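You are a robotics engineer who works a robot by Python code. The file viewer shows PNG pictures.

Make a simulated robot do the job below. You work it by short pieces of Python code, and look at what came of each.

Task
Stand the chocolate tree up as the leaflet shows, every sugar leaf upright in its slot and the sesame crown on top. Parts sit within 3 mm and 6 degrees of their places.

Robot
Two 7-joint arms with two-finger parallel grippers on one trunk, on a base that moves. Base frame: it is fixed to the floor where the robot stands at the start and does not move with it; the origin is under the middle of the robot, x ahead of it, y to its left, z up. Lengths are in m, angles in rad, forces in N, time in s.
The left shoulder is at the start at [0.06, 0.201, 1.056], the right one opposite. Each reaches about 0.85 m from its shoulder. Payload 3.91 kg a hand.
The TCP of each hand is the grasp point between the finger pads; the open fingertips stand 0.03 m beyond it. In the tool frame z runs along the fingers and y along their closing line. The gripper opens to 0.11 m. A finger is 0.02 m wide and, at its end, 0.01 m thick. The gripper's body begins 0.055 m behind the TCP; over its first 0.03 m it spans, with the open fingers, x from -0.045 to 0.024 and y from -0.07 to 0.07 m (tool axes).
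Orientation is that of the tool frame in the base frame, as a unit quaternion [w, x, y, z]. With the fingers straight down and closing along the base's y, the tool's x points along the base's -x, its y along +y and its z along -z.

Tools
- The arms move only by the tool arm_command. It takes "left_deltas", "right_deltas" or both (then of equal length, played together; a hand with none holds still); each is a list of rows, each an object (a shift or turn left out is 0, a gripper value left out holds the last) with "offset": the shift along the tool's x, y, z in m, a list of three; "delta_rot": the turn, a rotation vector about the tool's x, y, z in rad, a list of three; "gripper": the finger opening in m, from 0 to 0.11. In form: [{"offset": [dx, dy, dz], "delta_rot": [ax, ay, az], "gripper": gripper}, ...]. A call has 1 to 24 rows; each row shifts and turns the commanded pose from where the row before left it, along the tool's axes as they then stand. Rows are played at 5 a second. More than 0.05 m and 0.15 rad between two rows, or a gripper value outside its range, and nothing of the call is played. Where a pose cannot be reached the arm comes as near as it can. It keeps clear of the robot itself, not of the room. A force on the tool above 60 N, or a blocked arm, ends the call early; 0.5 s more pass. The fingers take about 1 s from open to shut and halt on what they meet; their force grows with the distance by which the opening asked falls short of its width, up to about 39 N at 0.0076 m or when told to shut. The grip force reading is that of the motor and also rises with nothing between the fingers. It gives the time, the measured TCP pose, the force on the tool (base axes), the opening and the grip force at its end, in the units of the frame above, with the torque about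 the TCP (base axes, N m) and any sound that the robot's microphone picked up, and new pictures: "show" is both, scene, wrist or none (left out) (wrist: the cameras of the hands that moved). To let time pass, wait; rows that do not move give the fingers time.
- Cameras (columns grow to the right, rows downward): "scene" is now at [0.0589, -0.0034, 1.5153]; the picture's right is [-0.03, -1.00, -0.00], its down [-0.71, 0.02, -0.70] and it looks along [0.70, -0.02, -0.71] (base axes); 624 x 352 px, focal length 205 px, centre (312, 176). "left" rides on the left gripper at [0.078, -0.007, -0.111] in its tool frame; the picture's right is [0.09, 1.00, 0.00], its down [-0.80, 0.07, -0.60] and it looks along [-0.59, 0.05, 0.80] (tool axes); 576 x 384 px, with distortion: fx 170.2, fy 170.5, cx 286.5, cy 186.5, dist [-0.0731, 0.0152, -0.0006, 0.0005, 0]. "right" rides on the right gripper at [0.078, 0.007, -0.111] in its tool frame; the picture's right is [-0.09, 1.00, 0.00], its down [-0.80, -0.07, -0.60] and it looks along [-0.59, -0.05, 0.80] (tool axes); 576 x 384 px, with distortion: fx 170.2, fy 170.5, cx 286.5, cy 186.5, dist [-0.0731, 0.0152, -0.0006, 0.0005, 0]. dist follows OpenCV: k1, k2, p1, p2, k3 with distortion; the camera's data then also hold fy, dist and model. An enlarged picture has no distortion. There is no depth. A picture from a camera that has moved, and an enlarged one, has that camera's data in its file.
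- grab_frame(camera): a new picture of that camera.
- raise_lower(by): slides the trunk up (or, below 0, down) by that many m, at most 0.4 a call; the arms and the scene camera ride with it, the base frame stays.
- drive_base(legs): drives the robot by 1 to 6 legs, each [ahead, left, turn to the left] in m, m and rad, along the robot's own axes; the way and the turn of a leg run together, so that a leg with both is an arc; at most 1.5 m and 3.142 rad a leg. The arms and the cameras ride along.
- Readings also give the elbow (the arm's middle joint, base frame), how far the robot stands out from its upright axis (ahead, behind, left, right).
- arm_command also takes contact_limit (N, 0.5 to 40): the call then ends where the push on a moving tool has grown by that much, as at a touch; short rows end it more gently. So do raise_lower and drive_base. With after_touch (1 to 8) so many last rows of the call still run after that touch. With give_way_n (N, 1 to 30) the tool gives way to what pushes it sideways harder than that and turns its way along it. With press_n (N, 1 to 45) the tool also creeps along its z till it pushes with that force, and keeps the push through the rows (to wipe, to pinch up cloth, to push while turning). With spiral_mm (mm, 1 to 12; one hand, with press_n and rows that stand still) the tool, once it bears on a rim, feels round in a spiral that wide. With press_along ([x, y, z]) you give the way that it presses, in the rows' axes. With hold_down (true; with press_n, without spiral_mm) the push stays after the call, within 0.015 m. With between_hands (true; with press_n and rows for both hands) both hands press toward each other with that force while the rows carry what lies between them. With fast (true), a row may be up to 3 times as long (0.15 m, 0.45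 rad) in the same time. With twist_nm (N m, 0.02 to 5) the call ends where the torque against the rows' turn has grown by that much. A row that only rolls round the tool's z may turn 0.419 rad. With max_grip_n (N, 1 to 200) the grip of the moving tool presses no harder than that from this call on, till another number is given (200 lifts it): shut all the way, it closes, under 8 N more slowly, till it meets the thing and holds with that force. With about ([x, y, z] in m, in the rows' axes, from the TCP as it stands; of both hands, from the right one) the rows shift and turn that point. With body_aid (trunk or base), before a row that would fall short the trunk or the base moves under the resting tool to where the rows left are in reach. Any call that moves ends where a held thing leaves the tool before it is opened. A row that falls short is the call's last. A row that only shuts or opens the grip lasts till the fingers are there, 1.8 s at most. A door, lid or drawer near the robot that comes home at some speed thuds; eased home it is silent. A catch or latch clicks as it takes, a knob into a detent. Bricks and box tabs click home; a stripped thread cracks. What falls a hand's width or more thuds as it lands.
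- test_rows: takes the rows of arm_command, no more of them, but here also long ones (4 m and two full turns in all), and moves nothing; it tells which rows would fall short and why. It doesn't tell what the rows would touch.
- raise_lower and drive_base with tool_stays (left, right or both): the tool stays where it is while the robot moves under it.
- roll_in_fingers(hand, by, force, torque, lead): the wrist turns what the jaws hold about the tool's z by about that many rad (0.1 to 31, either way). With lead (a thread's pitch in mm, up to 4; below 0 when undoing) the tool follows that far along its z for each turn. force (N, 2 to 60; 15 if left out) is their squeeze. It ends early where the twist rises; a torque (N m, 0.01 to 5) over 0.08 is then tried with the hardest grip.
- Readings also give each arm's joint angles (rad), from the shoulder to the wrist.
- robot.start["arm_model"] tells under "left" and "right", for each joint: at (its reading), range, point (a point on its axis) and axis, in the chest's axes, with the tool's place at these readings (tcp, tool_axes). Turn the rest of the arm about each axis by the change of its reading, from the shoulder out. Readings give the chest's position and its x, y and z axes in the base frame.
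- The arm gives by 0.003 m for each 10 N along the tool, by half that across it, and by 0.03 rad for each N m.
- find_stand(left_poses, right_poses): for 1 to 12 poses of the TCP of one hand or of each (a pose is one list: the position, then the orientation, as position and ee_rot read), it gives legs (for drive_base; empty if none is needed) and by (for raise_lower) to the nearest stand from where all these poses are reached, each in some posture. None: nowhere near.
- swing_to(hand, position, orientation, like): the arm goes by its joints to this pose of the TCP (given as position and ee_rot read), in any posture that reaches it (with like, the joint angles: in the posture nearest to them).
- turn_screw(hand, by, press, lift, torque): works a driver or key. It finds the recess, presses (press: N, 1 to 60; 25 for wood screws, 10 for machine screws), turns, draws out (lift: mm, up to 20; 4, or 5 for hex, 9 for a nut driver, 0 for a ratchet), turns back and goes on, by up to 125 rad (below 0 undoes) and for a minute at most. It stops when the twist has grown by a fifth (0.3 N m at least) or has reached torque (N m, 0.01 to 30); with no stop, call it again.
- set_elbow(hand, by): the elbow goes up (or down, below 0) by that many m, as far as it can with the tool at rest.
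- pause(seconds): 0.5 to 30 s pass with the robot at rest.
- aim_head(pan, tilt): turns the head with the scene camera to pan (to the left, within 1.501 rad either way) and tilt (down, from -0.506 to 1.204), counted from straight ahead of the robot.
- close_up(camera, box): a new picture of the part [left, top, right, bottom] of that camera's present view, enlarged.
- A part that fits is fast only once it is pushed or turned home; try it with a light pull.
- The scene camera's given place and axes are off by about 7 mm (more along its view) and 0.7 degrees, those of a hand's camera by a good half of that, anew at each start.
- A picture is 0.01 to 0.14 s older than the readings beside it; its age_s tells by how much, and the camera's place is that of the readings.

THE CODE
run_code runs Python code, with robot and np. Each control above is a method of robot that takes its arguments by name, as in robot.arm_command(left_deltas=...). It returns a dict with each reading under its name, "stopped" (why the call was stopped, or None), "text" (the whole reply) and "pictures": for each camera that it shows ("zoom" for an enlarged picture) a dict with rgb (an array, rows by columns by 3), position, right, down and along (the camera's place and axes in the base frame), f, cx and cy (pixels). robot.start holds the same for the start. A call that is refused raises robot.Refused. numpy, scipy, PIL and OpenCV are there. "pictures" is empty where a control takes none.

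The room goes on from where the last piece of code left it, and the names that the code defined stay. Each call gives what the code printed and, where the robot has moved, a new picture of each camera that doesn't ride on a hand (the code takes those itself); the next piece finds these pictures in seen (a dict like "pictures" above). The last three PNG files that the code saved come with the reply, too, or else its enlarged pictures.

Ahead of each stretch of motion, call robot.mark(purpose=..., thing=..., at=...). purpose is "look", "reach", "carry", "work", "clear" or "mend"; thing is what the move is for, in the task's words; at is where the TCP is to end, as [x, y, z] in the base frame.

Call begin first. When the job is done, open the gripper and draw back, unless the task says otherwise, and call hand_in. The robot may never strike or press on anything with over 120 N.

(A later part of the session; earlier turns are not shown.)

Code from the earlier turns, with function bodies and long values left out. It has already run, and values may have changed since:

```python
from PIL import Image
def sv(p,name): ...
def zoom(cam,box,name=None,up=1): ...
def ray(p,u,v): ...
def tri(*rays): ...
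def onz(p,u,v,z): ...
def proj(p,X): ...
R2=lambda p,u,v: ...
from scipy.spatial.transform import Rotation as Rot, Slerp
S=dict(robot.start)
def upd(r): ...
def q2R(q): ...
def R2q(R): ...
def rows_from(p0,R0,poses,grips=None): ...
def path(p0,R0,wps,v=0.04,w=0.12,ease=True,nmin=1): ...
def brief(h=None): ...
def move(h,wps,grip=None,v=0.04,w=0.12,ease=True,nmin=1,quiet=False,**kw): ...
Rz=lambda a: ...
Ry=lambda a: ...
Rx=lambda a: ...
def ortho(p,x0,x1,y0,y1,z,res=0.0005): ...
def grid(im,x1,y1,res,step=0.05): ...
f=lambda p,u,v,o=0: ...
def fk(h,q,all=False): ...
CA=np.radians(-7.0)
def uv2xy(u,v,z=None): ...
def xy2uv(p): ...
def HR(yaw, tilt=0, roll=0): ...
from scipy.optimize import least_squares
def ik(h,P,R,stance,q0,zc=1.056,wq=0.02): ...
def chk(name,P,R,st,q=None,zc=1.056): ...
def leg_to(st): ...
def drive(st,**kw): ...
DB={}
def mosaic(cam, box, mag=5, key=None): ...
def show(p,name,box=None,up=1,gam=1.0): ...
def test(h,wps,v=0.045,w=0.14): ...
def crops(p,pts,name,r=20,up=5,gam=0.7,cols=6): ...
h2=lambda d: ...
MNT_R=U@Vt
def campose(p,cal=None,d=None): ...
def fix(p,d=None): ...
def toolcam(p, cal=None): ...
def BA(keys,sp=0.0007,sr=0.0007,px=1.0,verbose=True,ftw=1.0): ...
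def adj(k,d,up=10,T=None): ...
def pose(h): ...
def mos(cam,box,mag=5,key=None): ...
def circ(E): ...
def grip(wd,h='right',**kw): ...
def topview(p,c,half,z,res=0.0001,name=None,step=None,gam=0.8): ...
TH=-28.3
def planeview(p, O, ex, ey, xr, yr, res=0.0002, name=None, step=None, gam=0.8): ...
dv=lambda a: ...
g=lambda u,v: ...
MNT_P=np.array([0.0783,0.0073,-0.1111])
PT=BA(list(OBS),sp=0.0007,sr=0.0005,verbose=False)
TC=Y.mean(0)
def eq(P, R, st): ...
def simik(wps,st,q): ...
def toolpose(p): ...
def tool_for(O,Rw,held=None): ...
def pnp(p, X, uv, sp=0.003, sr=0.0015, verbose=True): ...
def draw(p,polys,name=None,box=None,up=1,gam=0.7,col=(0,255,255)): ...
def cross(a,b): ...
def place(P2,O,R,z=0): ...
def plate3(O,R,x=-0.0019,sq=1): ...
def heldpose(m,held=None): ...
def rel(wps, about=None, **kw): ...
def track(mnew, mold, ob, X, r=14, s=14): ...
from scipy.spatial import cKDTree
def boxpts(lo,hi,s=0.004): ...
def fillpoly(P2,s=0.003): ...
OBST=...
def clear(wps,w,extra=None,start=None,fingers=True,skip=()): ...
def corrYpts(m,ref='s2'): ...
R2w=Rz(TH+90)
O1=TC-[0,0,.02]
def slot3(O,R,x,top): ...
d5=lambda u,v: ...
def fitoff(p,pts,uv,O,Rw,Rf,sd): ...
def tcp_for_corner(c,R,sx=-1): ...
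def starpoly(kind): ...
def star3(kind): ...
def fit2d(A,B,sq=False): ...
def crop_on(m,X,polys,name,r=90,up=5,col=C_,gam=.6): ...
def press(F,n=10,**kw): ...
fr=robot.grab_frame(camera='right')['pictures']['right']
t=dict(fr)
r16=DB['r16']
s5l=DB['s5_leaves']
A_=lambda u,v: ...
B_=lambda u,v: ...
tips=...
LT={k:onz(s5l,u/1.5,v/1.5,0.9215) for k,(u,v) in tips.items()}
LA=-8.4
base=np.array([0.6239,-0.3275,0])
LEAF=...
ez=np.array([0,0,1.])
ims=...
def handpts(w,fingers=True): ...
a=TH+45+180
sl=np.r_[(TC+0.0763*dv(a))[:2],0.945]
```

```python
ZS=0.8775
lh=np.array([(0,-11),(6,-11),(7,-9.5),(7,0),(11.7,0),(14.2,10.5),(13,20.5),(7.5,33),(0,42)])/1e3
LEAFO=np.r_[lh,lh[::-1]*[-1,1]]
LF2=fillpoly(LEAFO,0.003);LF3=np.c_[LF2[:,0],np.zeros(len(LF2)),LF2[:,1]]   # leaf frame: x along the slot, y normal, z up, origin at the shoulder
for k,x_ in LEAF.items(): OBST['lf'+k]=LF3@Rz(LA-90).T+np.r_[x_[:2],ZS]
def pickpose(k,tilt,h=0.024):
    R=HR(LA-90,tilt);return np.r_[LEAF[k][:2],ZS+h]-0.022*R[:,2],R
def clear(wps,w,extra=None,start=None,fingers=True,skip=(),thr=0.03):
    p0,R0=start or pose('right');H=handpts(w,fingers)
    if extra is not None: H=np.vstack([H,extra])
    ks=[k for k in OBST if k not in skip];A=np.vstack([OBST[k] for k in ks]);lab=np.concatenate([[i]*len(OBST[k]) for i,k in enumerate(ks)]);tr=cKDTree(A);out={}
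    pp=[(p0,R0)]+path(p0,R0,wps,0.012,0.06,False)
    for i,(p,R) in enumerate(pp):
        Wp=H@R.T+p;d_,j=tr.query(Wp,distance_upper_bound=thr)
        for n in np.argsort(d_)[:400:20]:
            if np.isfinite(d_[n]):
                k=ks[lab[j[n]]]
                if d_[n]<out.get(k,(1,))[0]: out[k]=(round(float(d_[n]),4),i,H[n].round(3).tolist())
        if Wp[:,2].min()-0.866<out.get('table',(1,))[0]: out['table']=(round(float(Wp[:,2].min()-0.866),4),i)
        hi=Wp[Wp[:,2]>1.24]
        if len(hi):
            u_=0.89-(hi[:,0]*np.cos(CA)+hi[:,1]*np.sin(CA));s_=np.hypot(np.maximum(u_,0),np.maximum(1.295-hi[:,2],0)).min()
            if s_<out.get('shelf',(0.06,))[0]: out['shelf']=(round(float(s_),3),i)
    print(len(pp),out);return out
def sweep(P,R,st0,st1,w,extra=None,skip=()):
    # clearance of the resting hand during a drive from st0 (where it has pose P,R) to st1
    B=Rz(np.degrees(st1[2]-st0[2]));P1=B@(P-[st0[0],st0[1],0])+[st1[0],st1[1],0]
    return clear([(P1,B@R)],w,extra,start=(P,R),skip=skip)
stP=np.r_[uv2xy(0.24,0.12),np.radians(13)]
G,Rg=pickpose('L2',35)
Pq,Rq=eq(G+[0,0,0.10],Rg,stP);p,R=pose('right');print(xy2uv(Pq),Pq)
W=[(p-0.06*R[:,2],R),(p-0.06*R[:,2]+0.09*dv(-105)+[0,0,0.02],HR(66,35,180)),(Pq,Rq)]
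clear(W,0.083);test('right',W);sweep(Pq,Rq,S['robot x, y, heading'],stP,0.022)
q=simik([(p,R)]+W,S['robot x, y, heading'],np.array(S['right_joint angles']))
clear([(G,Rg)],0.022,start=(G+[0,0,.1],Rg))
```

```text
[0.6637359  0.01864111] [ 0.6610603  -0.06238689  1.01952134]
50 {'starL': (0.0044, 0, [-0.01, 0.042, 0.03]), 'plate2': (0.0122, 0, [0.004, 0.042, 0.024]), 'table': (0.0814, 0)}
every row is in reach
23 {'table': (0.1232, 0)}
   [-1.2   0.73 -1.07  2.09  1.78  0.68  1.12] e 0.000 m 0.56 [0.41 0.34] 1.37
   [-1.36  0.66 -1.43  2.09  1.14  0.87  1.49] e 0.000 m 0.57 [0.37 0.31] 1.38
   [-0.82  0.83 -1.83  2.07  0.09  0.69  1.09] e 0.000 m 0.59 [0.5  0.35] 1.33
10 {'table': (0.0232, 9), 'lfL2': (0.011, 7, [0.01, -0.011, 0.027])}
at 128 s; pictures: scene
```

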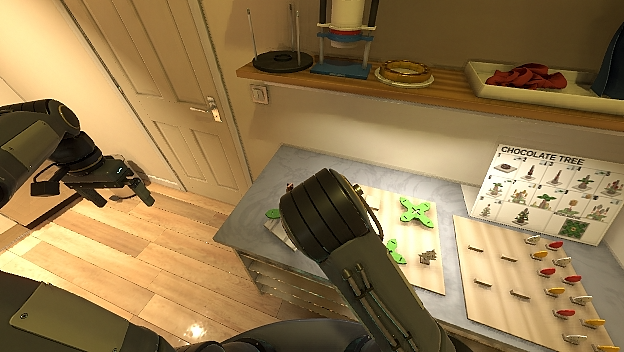

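```python
def move(h,wps,grip=None,v=0.04,w=0.12,ease=True,nmin=1,quiet=False,grip_at=0,start=None,**kw):
    p0,R0=start or pose(h); ps_=path(p0,R0,wps,v,w,ease,nmin)
    g_=[None]*len(ps_); g_[int(grip_at*(len(ps_)-1))]=grip
    rows=rows_from(p0,R0,ps_,g_)
    for i in range(0,len(rows),24):
        r=upd(robot.arm_command(**{h+'_deltas':rows[i:i+24]},**kw))
        extra=[l for l in r['text'].split('\n') if not l.startswith(('left','right_','chest','head','robot x','stands','trunk','time','right joints','stopped in'))]
        if extra: print('NOTE',extra)
        if r['stopped']: break
    if not quiet:
        e=pose(h);print('F',S[h+'_ft_force'],'w',S[h+'_grip_width'],'g',S[h+'_grasp_force'],'J',np.round(S[h+'_joint angles'],2).tolist(),'stop',(S['stopped'] or '')[:40],'| p',e[0].round(4),'err',((e[0]-wps[-1][0])*1000).round(1),np.degrees(Rot.from_matrix(e[1]@wps[-1][1].T).as_rotvec()).round(2))
    return r
def drive(st,**kw):
    r=upd(robot.drive_base(legs=[leg_to(st)],**kw));print('base',S['robot x, y, heading'],S['stopped']);return r
robot.mark(purpose='clear',thing='large green star',at=[float(x) for x in W[1][0]])
r=move('right',W,grip=0.022,grip_at=0.45,v=0.04,w=0.13)
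ms=mos('scene',[250,170,345,270],6,'s14')
ob=track(ms,DB['s11'],{k:tuple(proj(fix(DB['s11']),PT[k])) for k in('s2_near','s2_left','s2_right')},[PT[k] for k in('s2_near','s2_left','s2_right')],r=8,s=8)
SL={a:np.r_[(TC+0.0763*dv(TH+45+a))[:2],0.945] for a in(0,90,180,270)}
def rect(c,ang,a=.0085,b=.00285): return place(np.array([(b,a),(-b,a),(-b,-a),(b,-a),(b,a)]),c,Rz(ang))
draw(ms,[place(starpoly('L'),np.r_[TC[:2],.945],R2w),plate3(O1,R2w,-.003),plate3(O1,Rz(TH),-.003)]+[rect(SL[a],TH+45+a) for a in SL],'a.png',up=2,gam=.8,col=(255,0,255));
```

```text
F [0.2, -0.5, 1.1] w 0.0219 g 0.0 J [-0.65, 0.98, -1.68, 2.13, 0.37, 0.53, 0.96] stop  | p [ 0.6606 -0.0625  1.018 ] err [-0.5 -0.1 -1.5] [ 0.1   0.04 -0.02]
at 132 s; pictures: scene, a.png
```

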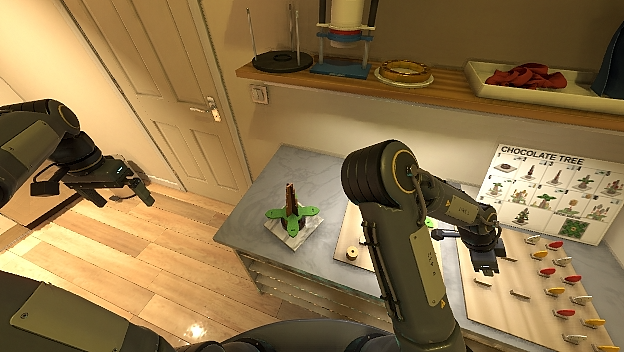

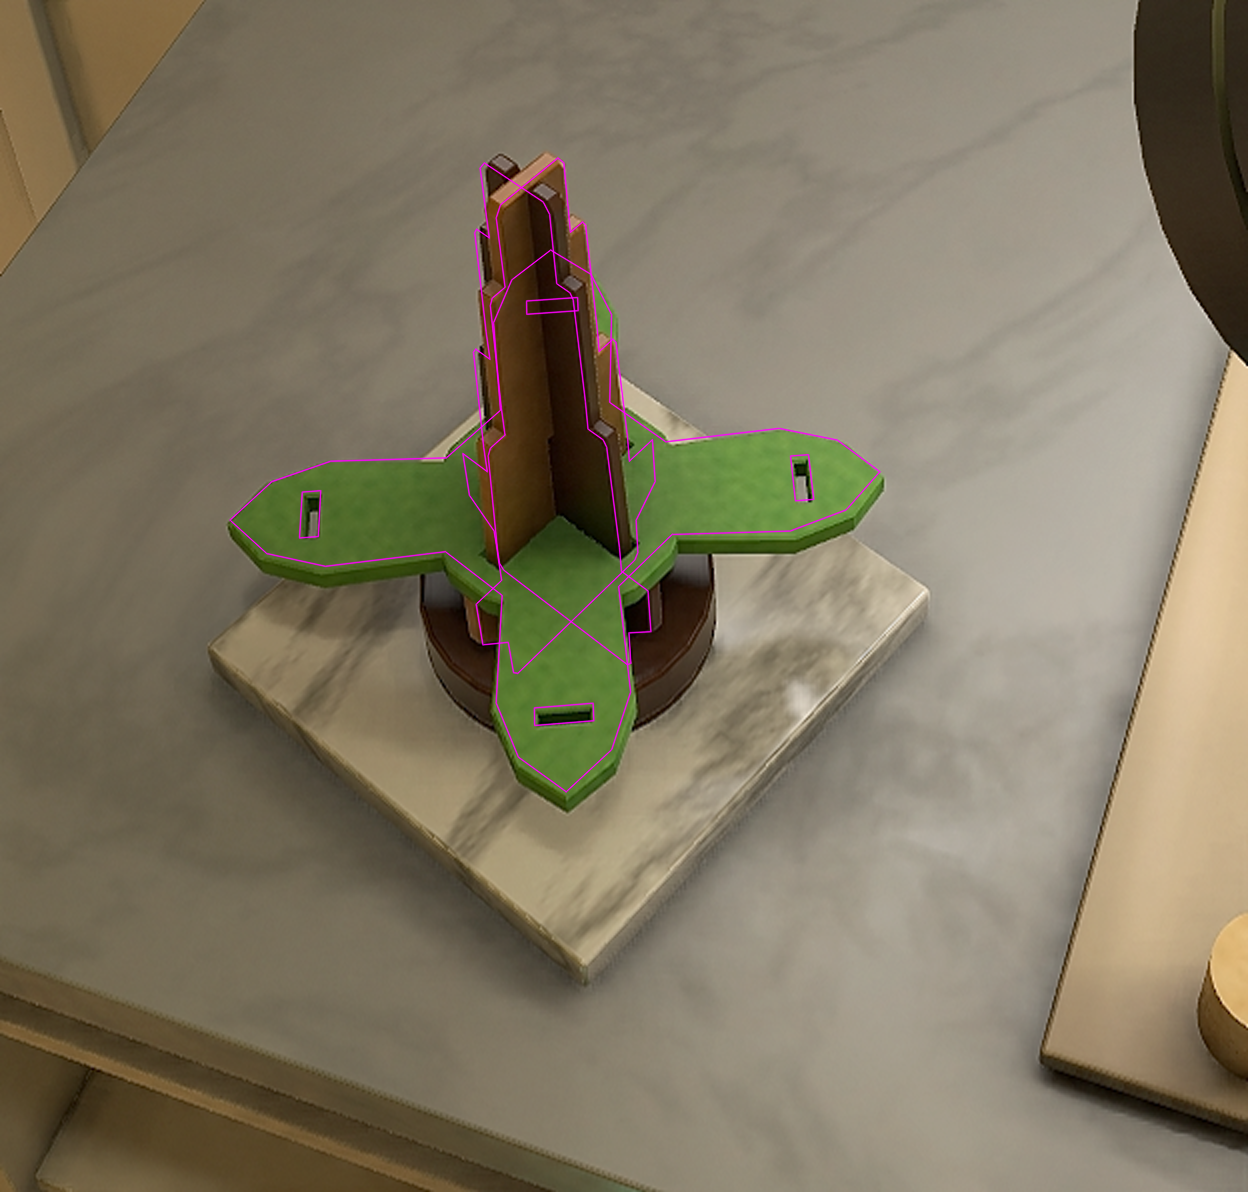

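```python
robot.mark(purpose='reach',thing='red sugar leaf',at=[float(x) for x in G])
r=drive(stP)
r=move('right',[(G+[0,0,0.038],Rg)],v=0.03)
def holder(k): return place(np.array([(.014,.008),(-.014,.008),(-.014,-.008),(.014,-.008),(.014,.008)]),np.r_[LEAF[k][:2],0.8755],Rz(LA-90))
def leaf3(O,R,y=0): return np.c_[LEAFO[:,0],np.full(len(LEAFO),y),LEAFO[:,1]]@R.T+O
m=mos('right',[190,70,400,215],6,'r40')
draw(m,[holder(k) for k in LEAF if k[1] in'1234']+[leaf3(np.r_[LEAF[k][:2],ZS],Rz(LA-90)) for k in LEAF if k[1] in '1234'],'a.png',gam=.7);show(m,'b.png',gam=.7)
```

```text
base [0.2478, 0.0852, 0.225] None
F [0.5, -0.3, 0.6] w 0.0219 g 0.1 J [-0.5, 1.04, -1.46, 2.14, 0.46, 0.37, 1.0] stop  | p [ 0.6264 -0.3139  0.9569] err [ 0.6  1.1 -0.6] [-0.27  0.18 -0.22]
at 135 s; pictures: scene, a.png, b.png
```

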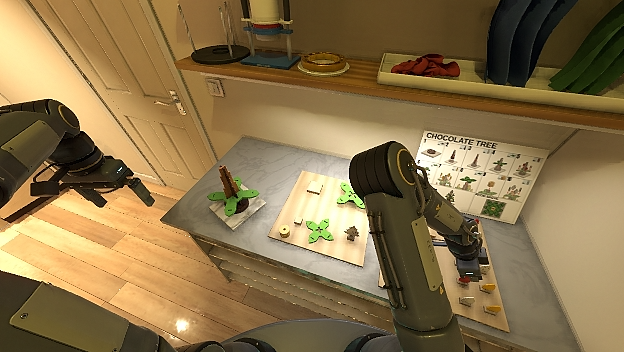

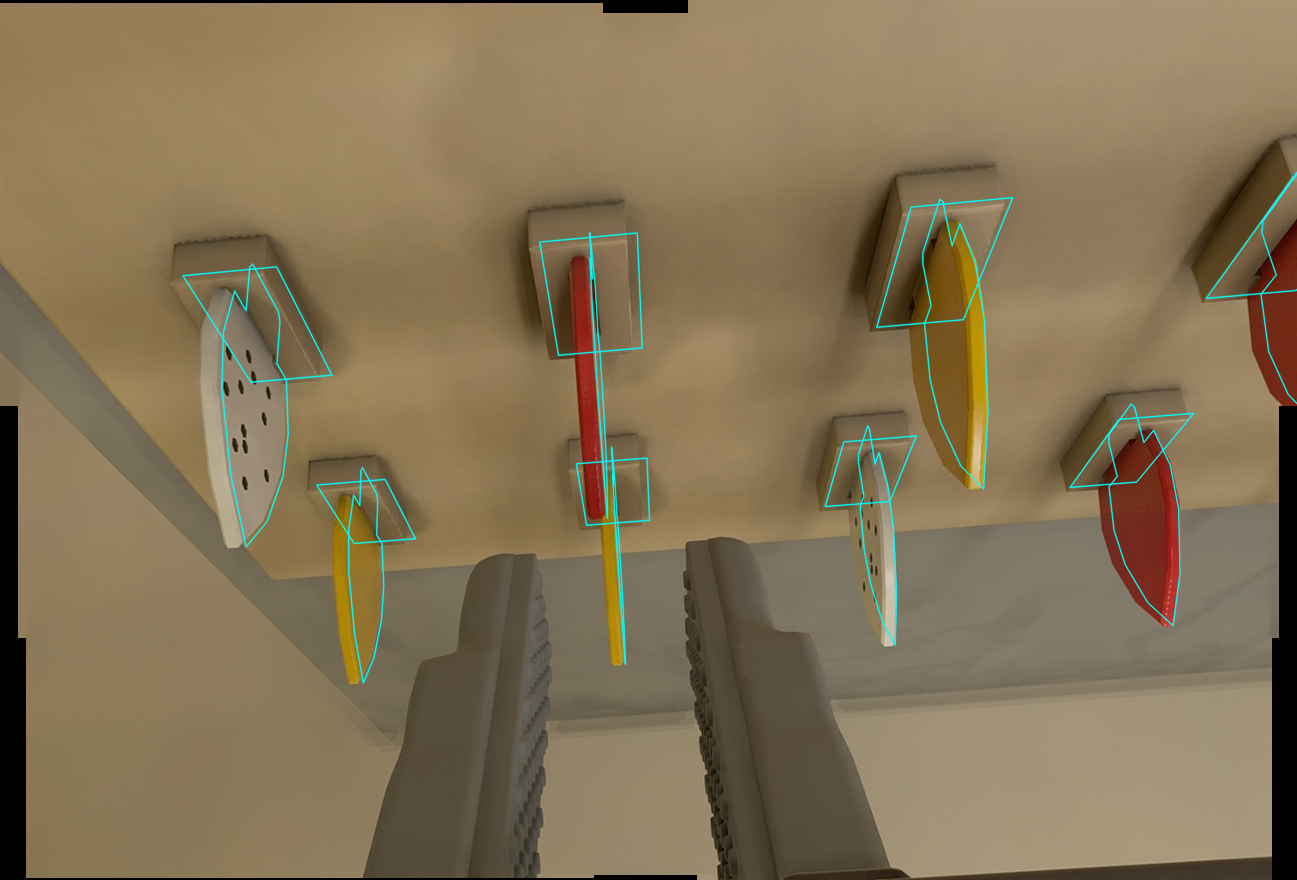

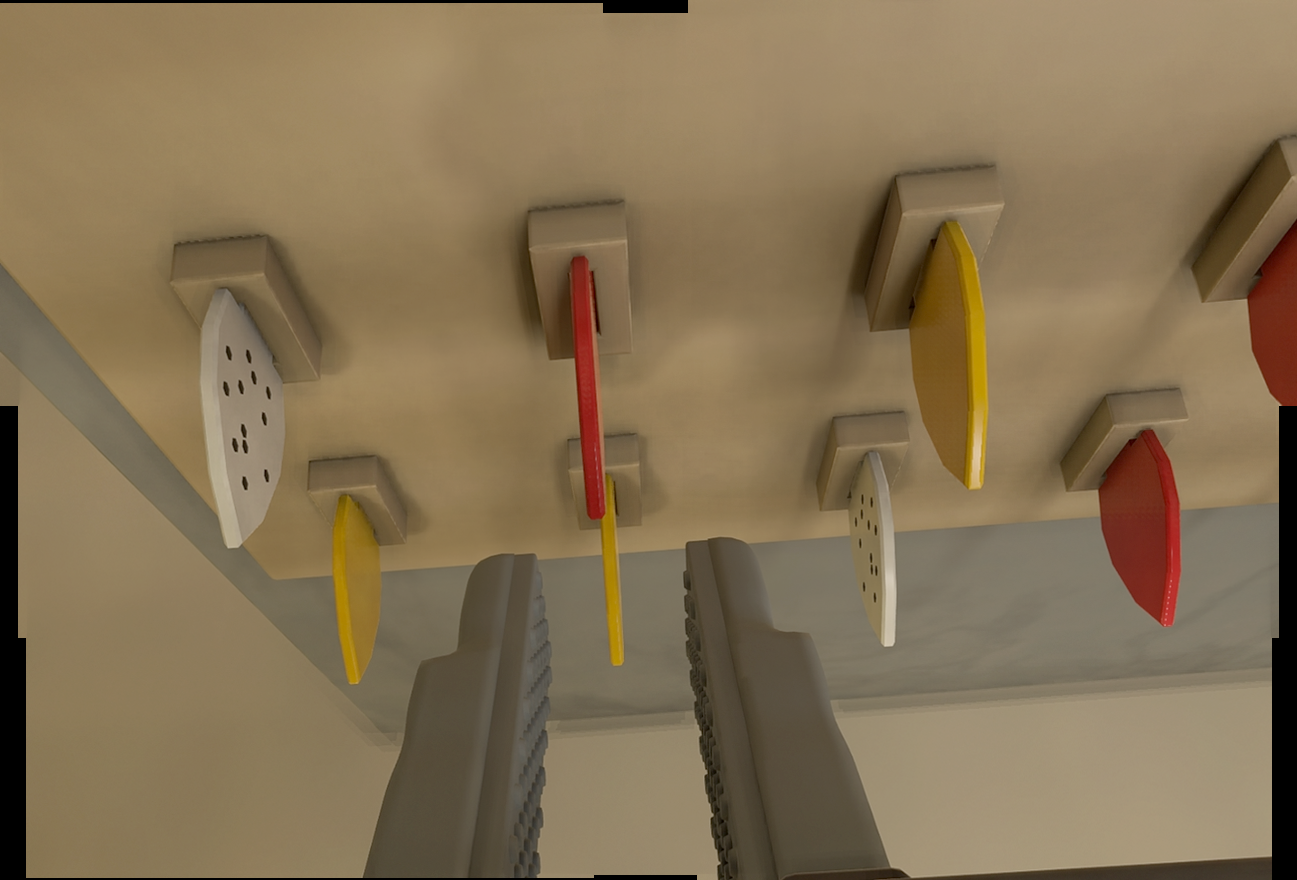

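```python
LEAF={c+str(i+1):base+(i-1)*0.060*dv(LA)+(0 if c=='L' else -0.065)*dv(LA+90)+[0,0,0.9185] for c in'LR' for i in range(6)}
hc=[('L2',-1,-1,529,251),('L2',-1,1,628,241),('L2',1,-1,550,359),('L2',1,1,633,352),('L1',-1,-1,171,285),('L1',-1,1,266,273),('L1',1,1,319,378),('L3',-1,-1,901,213),('L3',-1,1,1003,203),('L3',1,-1,870,331),
('R1',-1,-1,308,491),('R1',-1,1,378,483),('R1',1,1,405,543),('R3',-1,-1,837,446),('R3',-1,1,909,440),('R3',1,-1,820,509),('R4',-1,-1,1113,424),('R4',-1,1,1187,416),('R4',1,-1,1066,491)]
tp_=[('L1',232,547),('L2',596,518),('L3',975,488),('R1',353,684),('R2',617,664),('R3',889,645),('R4',1167,626)]
m=DB['r40'];pos0,R0=campose(m)
def res(x):
    X=[np.r_[LEAF[k][:2],0.8755]+a*x[6]*dv(LA-90)+b*x[7]*dv(LA) for k,a,b,u,v in hc]+[np.r_[LEAF[k][:2],x[8]] for k,u,v in tp_]
    uv=np.array([h[3:] for h in hc]+[t[1:] for t in tp_],float)
    c=(np.array(X)-(pos0+x[:3]))@(Rot.from_rotvec(x[3:6]).as_matrix()@R0)
    return np.r_[(np.c_[m['cx']+m['f']*c[:,0]/c[:,2],m['cy']+m['f']*c[:,1]/c[:,2]]-uv).ravel(),x[:3]/.003,x[3:6]/.005]
s=least_squares(res,[0,0,0,0,0,0,.014,.008,.9195],x_scale=1e-3);sd=np.sqrt(np.diag(np.linalg.inv(s.jac.T@s.jac)))
print((s.x[:3]*1e3).round(2),np.degrees(s.x[3:6]).round(2),s.x[6:].round(4),'sd',(sd*1e3).round(2));print(s.fun.round(1))
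fix(m,s.x[:6]);tp,tR=toolpose(m);print('tool vs plan',((tp-G)*1e3).round(2),np.degrees(Rot.from_matrix(tR@Rg.T).as_rotvec()).round(2))
```

```text
[ 1.31 -1.04 -1.47] [ 0.04 -0.11  0.02] [0.0135 0.008  0.9183] sd [0.23 0.17 0.27 1.34 0.9  0.87 0.07 0.04 0.1 ]
[ 0.1 -1.9 -1.3 -1.2 -1.3 -0.4 -0.2 -0.9 -0.2 -1.9 -1.4  1.2  1.1  0.9
  0.8  0.7  0.4  1.1 -0.6 -1.  -0.2 -0.3 -1.7  2.1  1.6 -0.7 -0.2  0.9
  0.4  0.9 -0.6  0.4 -0.   0.   0.7  1.8 -0.1 -1.3  1.8  0.5  0.6  0.4
 -0.7  0.1  1.3 -0.4  0.4  0.6 -0.7  0.1  0.1 -1.1  0.4 -0.3 -0.5  0.1
 -0.4  0.1]
tool vs plan [ 2.07  0.05 35.75] [-0.23  0.07 -0.2 ]
at 135 s; pictures: none, as the robot has not moved
```

```python
for k in LEAF: LEAF[k][2]=0.9183
HW=(0.0135,0.008)
def holder(k): return place(np.array([(1,1),(-1,1),(-1,-1),(1,-1),(1,1)])*HW,np.r_[LEAF[k][:2],0.8755],Rz(LA-90))
def setpose(m,tp,tR):
    t=toolcam(m);m.update(position=tp+tR@t['position'],right=tR@t['right'],down=tR@t['down'],along=tR@t['along']);return m
r=move('right',[(G+[0,0,0.02],Rg),(G,Rg)],start=(tp,tR),v=0.014,contact_limit=5)
m=mos('right',[190,70,400,215],6,'r41');setpose(m,G,Rg)
draw(m,[holder(k) for k in LEAF if k[1] in'1234']+[leaf3(np.r_[LEAF[k][:2],ZS],Rz(LA-90)) for k in LEAF if k[1] in '1234'],'a.png',gam=.7);
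```

```text
F [-0.3, -0.1, 0.1] w 0.0219 g 0.0 J [-0.4, 1.06, -1.33, 2.15, 0.51, 0.25, 1.0] stop  | p [ 0.625  -0.3137  0.9204] err [-0.7  1.3  0.9] [ 0.25 -0.16  0.35]
at 137 s; pictures: scene, a.png
```

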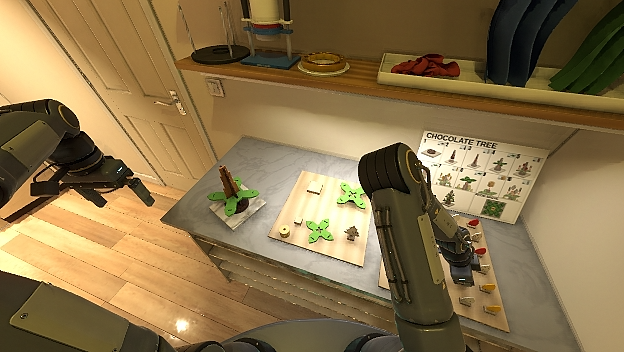

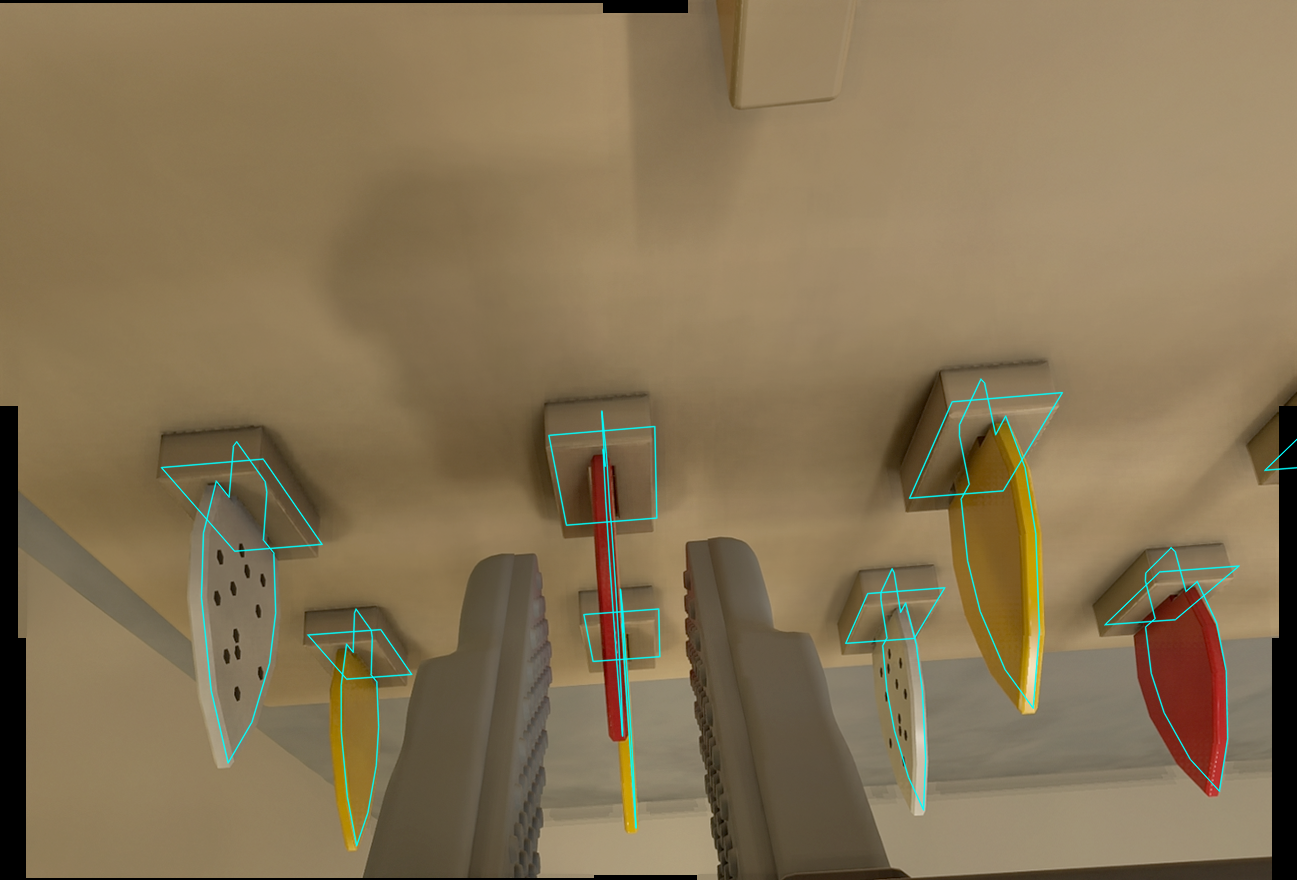

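```python
def hpt(k,a,b): return np.r_[LEAF[k][:2],0.8755]+a*HW[0]*dv(LA-90)+b*HW[1]*dv(LA)
ob40={(k,a,b):(u,v) for k,a,b,u,v in hc}
ob=track(m,DB['r40'],ob40,[hpt(*k) for k in ob40],r=12,s=22);print(len(ob))
fix(m);pnp(m,[hpt(*k) for k in ob]+[LEAF[k] for k in('L1','L2','L3','R1','R2','R3','R4')],list(ob.values())+[(223,767),(618,739),(1028,712),(351,849),(630,831),(919,813),(1213,795)],sp=.003,sr=.005)
tp,tR=toolpose(m);print('tool vs plan (x along slot, y normal)',(Rz(LA-90).T@(tp-G)*1e3).round(2),np.degrees(Rz(LA-90).T@Rot.from_matrix(tR@Rg.T).as_rotvec()).round(2))
print('leaf pts in tool',[(tR.T@(np.r_[LEAF['L2'][:2],z_]-tp)*1e3).round(2) for z_ in(0.8665,0.9015,0.9183)])
draw(m,[holder(k) for k in LEAF if k[1] in'1234']+[leaf3(np.r_[LEAF[k][:2],ZS],Rz(LA-90)) for k in LEAF if k[1] in '1234'],'a.png',gam=.7,box=[100,350,1297,880]);
```

```text
19
pnp mm [ 1.43 -0.78 -2.39] deg [ 0.03  0.01 -0.08] res [  0.6  -1.3  -1.   -0.5  -1.4  -1.3  -1.7  -0.9   0.5  -2.4  -0.   -0.
 -12.4  14.8   0.2   0.1  -0.1   0.8  -0.2  -1.7  -0.1  -0.7  -1.8   1.
  12.8  -1.6  -0.4   0.1   1.    0.2  -0.6   0.2  -0.6  -0.1   1.    0.9
  -0.2  -0.8   2.4  -0.    1.3   1.2  -0.5   0.4   2.    1.1   2.2   1.2
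  -0.4   0.9  -0.5   0.2]
tool vs plan (x along slot, y normal) [-0.68  0.41 -1.59] [0.11 0.3  0.27]
leaf pts in tool [array([18.34, -0.58, 49.85]), array([-1.58, -0.51, 21.07]), array([-11.15,  -0.48,   7.26])]
at 137 s; pictures: a.png
```

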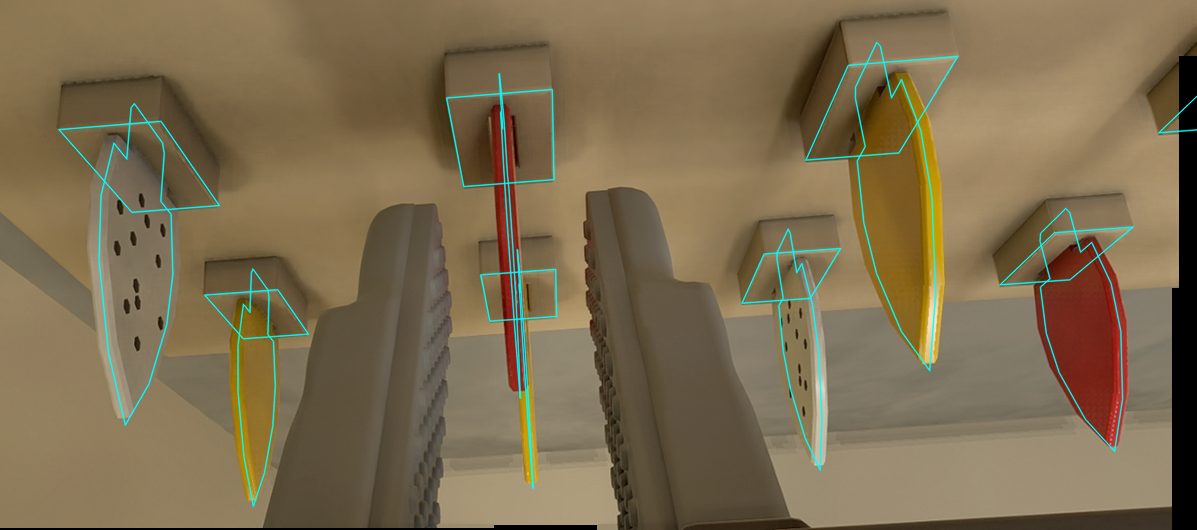

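```python
RLf=Rz(LA-90)
def close_on_leaf(k,tp,tR,F=8):
    O=np.r_[LEAF[k][:2],ZS];dy=(tR.T@(O+[0,0,.024]-tp))[1]
    r=upd(robot.arm_command(right_deltas=[{'offset':[0,float(dy),0],'gripper':0.012}],max_grip_n=F))
    r=upd(robot.arm_command(right_deltas=[{'gripper':0.0}],max_grip_n=F));print('grip w',S['right_grip_width'],'g',S['right_grasp_force'],'F',S['right_ft_force'])
    o=tR.T@(O-tp);o[1]=0
    # the pads square the leaf to the tool's x-z plane
    up=tR.T@np.array([0,0,1.]);up[1]=0;up/=np.linalg.norm(up);y=np.array([0,np.sign((tR.T@RLf[:,1])[1]),0])
    return o,np.array([np.cross(y,up),y,up]).T
HELD=close_on_leaf('L2',tp,tR);print(HELD)
m=mos('right',[230,110,350,200],6,'r42');show(m,'a.png',gam=.7,up=1.5)
r=rel([[0,0,0.025]],v=0.008,contact_limit=6)
m=mos('right',[230,110,350,200],6,'r43');t=toolcam(m)
draw(t,[leaf3(*HELD,y=.0015),leaf3(*HELD,y=-.0015)],'b.png',gam=.7,up=1.5);show(m,'c.png',gam=.7,up=1.5)
```

```text
grip w 0.002 g 10.3 F [0.0, 0.3, 0.4]
(array([0.0120795 , 0.        , 0.04080637]), array([[-0.82217753,  0.        , -0.56923116],
       [ 0.        ,  1.        ,  0.        ],
       [ 0.56923116,  0.        , -0.82217753]]))
F [0.4, 0.7, -0.4] w 0.0021 g 10.8 J [-0.47, 1.03, -1.42, 2.16, 0.47, 0.31, 0.98] stop  | p [ 0.6239 -0.3131  0.9461] err [-1.2 -0.3 -0.7] [ 0.19  0.03 -0.09]
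at 141 s; pictures: scene, a.png, b.png, c.png
```

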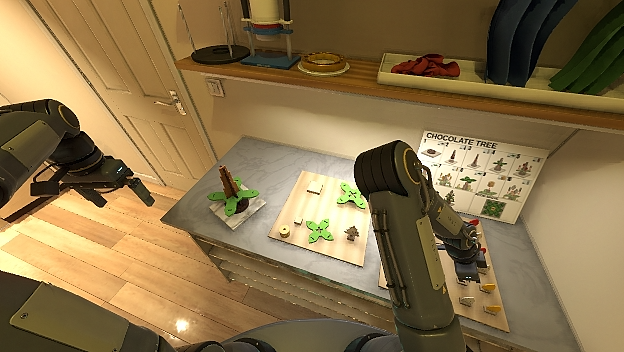

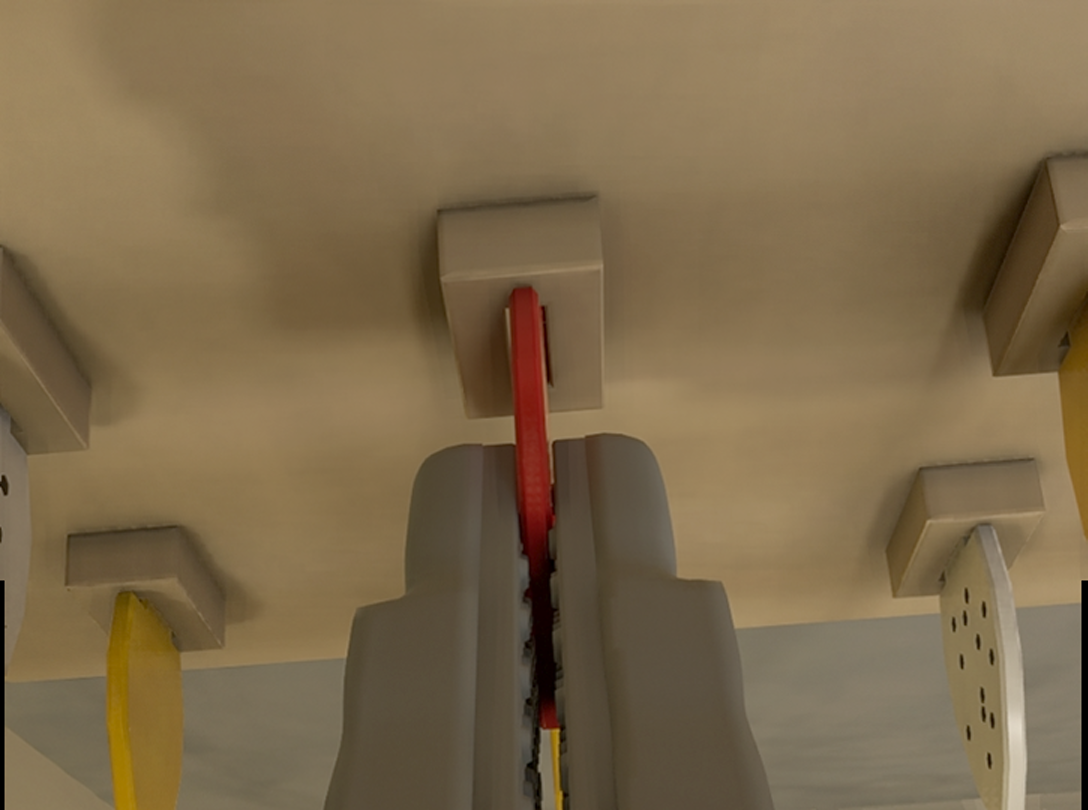

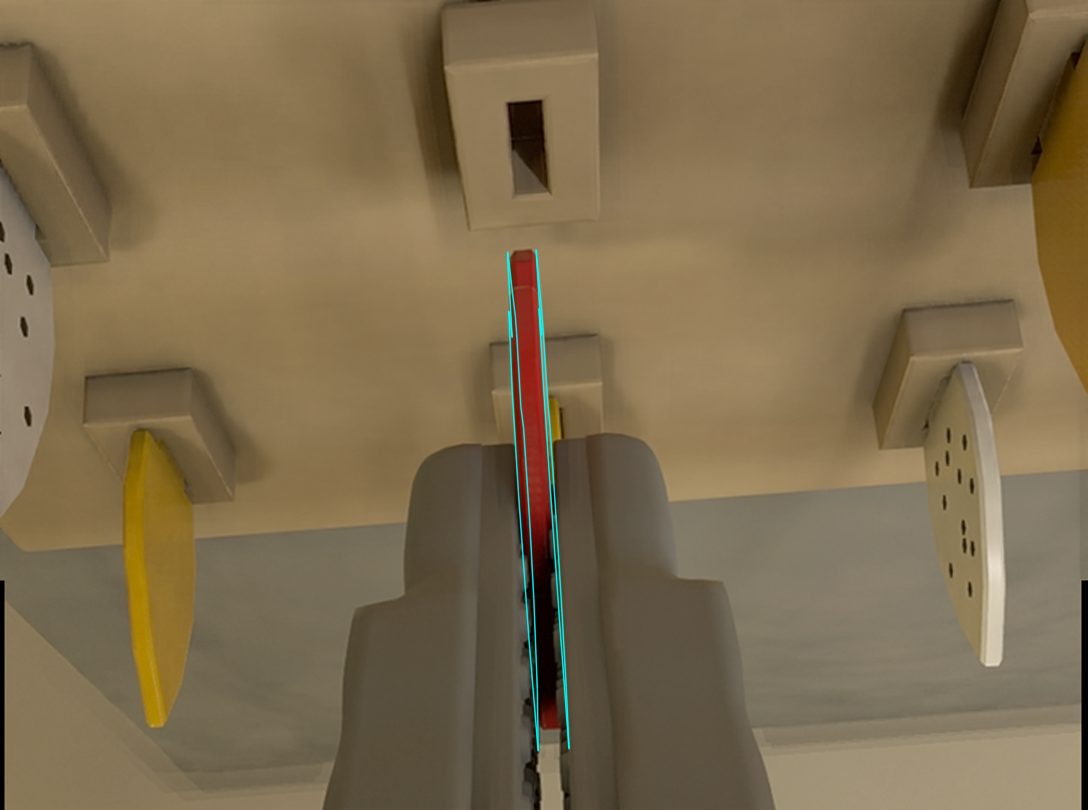

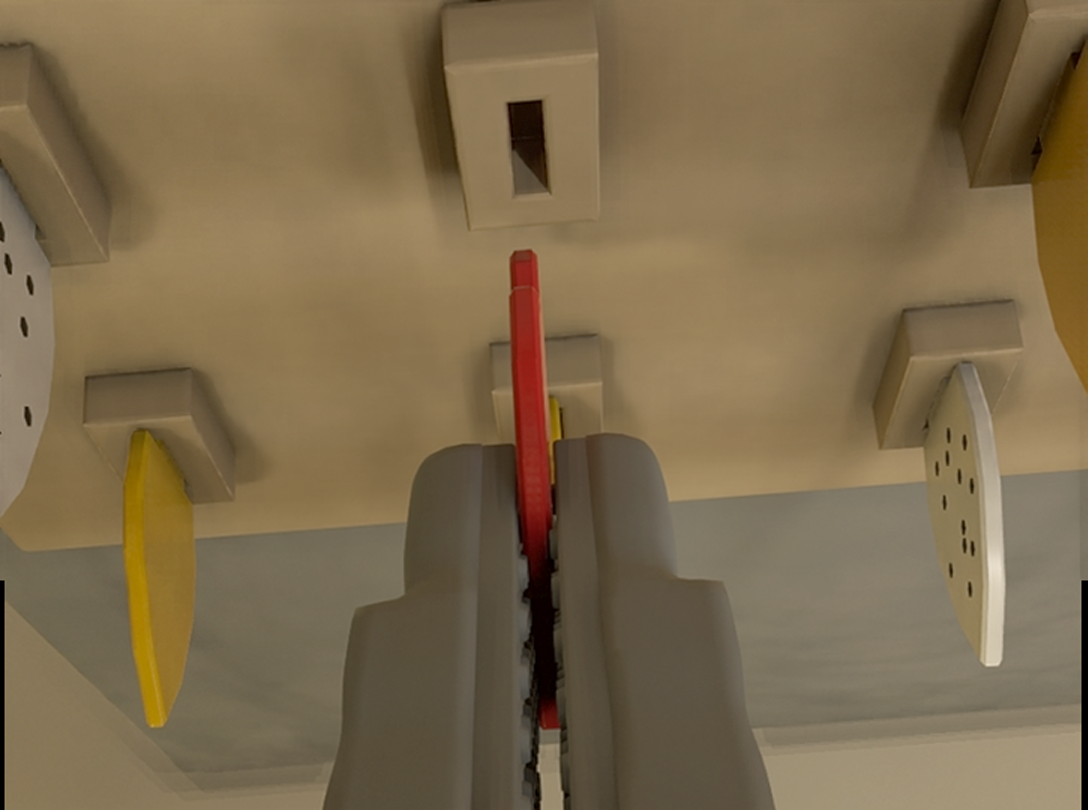

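```python
lh[-1]=[0,.0408];lh[-2]=[.0075,.032];LEAFO=np.r_[lh,lh[::-1]*[-1,1]]
def plan_carry(slot,yaw,st,hz=0.021,carry_z=1.16,verbose=True):
    Rw=Rz(yaw);P,R=tool_for(slot+[0,0,hz],Rw);top=np.r_[P[:2],max(carry_z,P[2]+0.03)]
    Pq,Rq=eq(top,R,st);p,R0=pose('right');ex=LF3@HELD[1].T+HELD[0]
    mid=Slerp([0,1],Rot.from_matrix([R0,Rq]))(0.3).as_matrix()
    W=[(np.r_[p[:2]*0.8+Pq[:2]*0.2,max(p[2]+0.03,1.02)],mid),(Pq,Rq)]
    cur=S['robot x, y, heading']
    print('lift',end=' ');clear(W,0.003,ex);print('drive',end=' ');sweep(Pq,Rq,cur,st,0.003,ex)
    print('down',end=' ');clear([(P-[0,0,hz],R)],0.012,start=(top,R))
    test('right',W+[eq(P-[0,0,hz],R,st)])
    if verbose: simik([(p,R0)]+W+[eq(P-[0,0,hz],R,st)],cur,np.array(S['right_joint angles']))
    return W,(P,R)
del OBST['lfL2']
stT=np.r_[uv2xy(0.24,0.52),np.radians(13)]
W,PR=plan_carry(SL[0],TH+45-90,stT)
```

```text
lift 46 {'table': (0.0286, 0)}
drive 35 {'table': (0.2426, 34)}
down 16 {'table': (0.0891, 15), 'plate1': (0.0135, 14, [-0.022, -0.057, -0.055]), 'starL': (0.0101, 15, [0.01, 0.014, 0.03])}
every row is in reach
   [-1.01  1.08 -1.82  2.06  0.32  0.83  1.03] e 0.000 m 0.59 [0.45 0.17] 1.29
   [-1.02  1.29 -1.63  0.8   0.42  1.82  1.43] e 0.001 m 0.19 [0.44 0.22] 1.24
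   [-1.08  1.52 -1.51  1.17  0.55  1.44  1.5 ] e 0.000 m 0.54 [0.41 0.26] 1.17
at 141 s; pictures: scene
```

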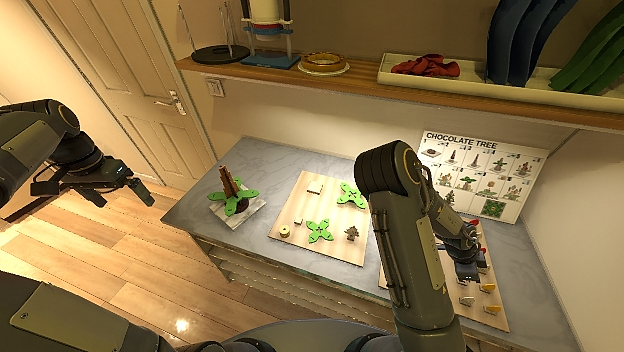

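```python
stT=np.r_[uv2xy(0.24,0.58),np.radians(13)]
W,PR=plan_carry(SL[0],TH+45-90,stT,carry_z=1.125,verbose=False)
qn,e,mg,el=ik('right',W[1][0],W[1][1],S['robot x, y, heading'],np.array([-0.5,0.8,-0.4,1.2,-0.3,1.4,1.8]),zc=S['chest position'][2]);print(qn.round(2),e,mg,el)
robot.mark(purpose='carry',thing='red sugar leaf',at=[float(x) for x in PR[0]-[0,0,.021]])
r=move('right',[(W[0][0]+[0,0,0.03],W[0][1])],v=0.04)
r=upd(robot.swing_to(hand='right',position=[float(x) for x in W[1][0]],orientation=R2q(W[1][1]),like=[float(x) for x in qn]));brief('right')
r=drive(stT)
m=mos('right',[150,0,430,200],4,'r44');show(m,'a.png',gam=.7)
```

```text
lift 41 {'table': (0.0286, 0)}
drive 40 {'table': (0.2076, 39)}
down 13 {'table': (0.0891, 12), 'plate1': (0.0135, 11, [-0.022, -0.057, -0.055]), 'starL': (0.0101, 12, [0.01, 0.014, 0.03])}
every row is in reach
[-0.79  0.82 -0.5   1.29 -0.53  1.47  2.02] 8.465988452769113e-05 0.533202012875134 [0.50107998 0.02618489 1.39495912]
F [0.5, 0.4, -0.5] w 0.0021 g 10.5 J [-0.93, 1.06, -1.73, 2.11, 0.34, 0.7, 1.02] stop  | p [ 0.6551 -0.2358  1.0507] err [ 0.8 -2.1  0.7] [-0.03  0.09 -0.01]
right p [0.7749, 0.0839, 1.1253] q [0.241, 0.569, 0.766, -0.178] F [-0.1, 0.3, 0.2] M [-0.01, 0.0, 0.0] w 0.0021 g 10.4 J [-0.799, 0.817, -0.513, 1.307, -0.531, 1.461, 2.018] el [0.4985, 0.026, 1.3955]
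t 145.9 stopped None base [0.2479, 0.0853, 0.225] chest [0.2487, 0.0889, 1.1191]
base [0.3055, 0.5553, 0.236] None
at 149 s; pictures: scene, a.png
```

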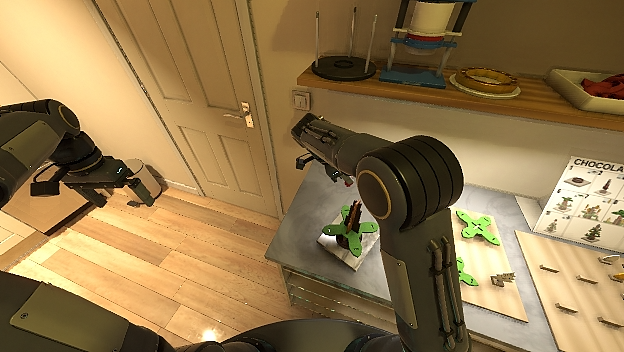

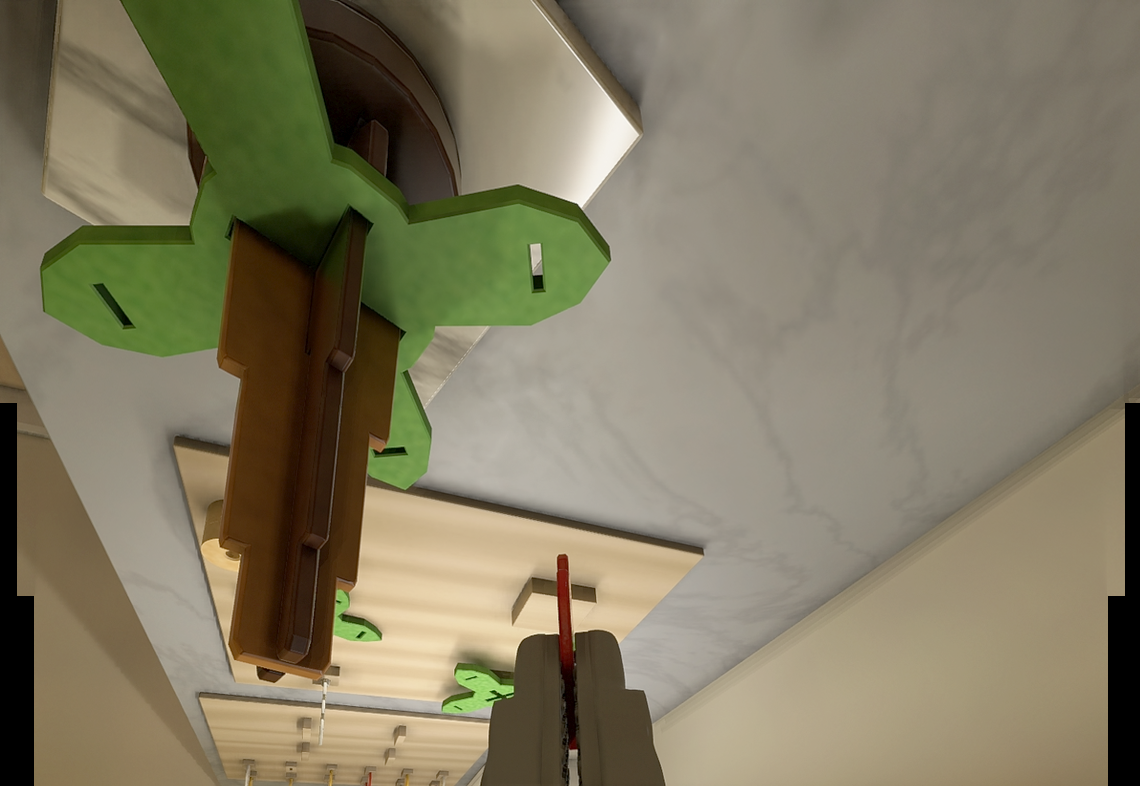

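```python
P,R=PR
r=move('right',[(P+[0,0,0.06],R),(P,R)],v=0.03)
LOBE={'L':[(.0353,.0175),(.0713,.0206),(.0902,.0137),(.101,0)],'M':[(.028,.0152),(.056,.019),(.072,.013),(.084,0)],'S':[(.022,.0125),(.042,.017),(.0545,.011),(.066,0)]}
def starpoly(kind):
    L=np.array(LOBE[kind]);lobe=np.r_[L*[1,-1],L[-2::-1]];P=np.vstack([lobe@Rz(a+(0 if kind=='M' else 45))[:2,:2].T for a in(0,90,180,270)]);return np.r_[P,P[:1]]
m=mos('right',[130,50,350,200],6,'r45')
draw(m,[place(starpoly('L'),np.r_[TC[:2],.9444],R2w)]+[rect(SL[a],TH+45+a) for a in SL],'a.png',gam=.7,col=(255,0,255))
crop_on(m,SL[0],[rect(SL[0],TH+45)],'b.png',r=110,up=3,col=(255,0,255))
```

```text
F [0.4, -0.5, -0.5] w 0.0021 g 9.8 J [-0.74, 0.97, -0.51, 1.45, -0.52, 1.18, 2.15] stop  | p [0.837  0.5455 1.0076] err [ 0.2 -0.5  1.2] [-0.23  0.05  0.28]
at 151 s; pictures: scene, a.png, b.png
```

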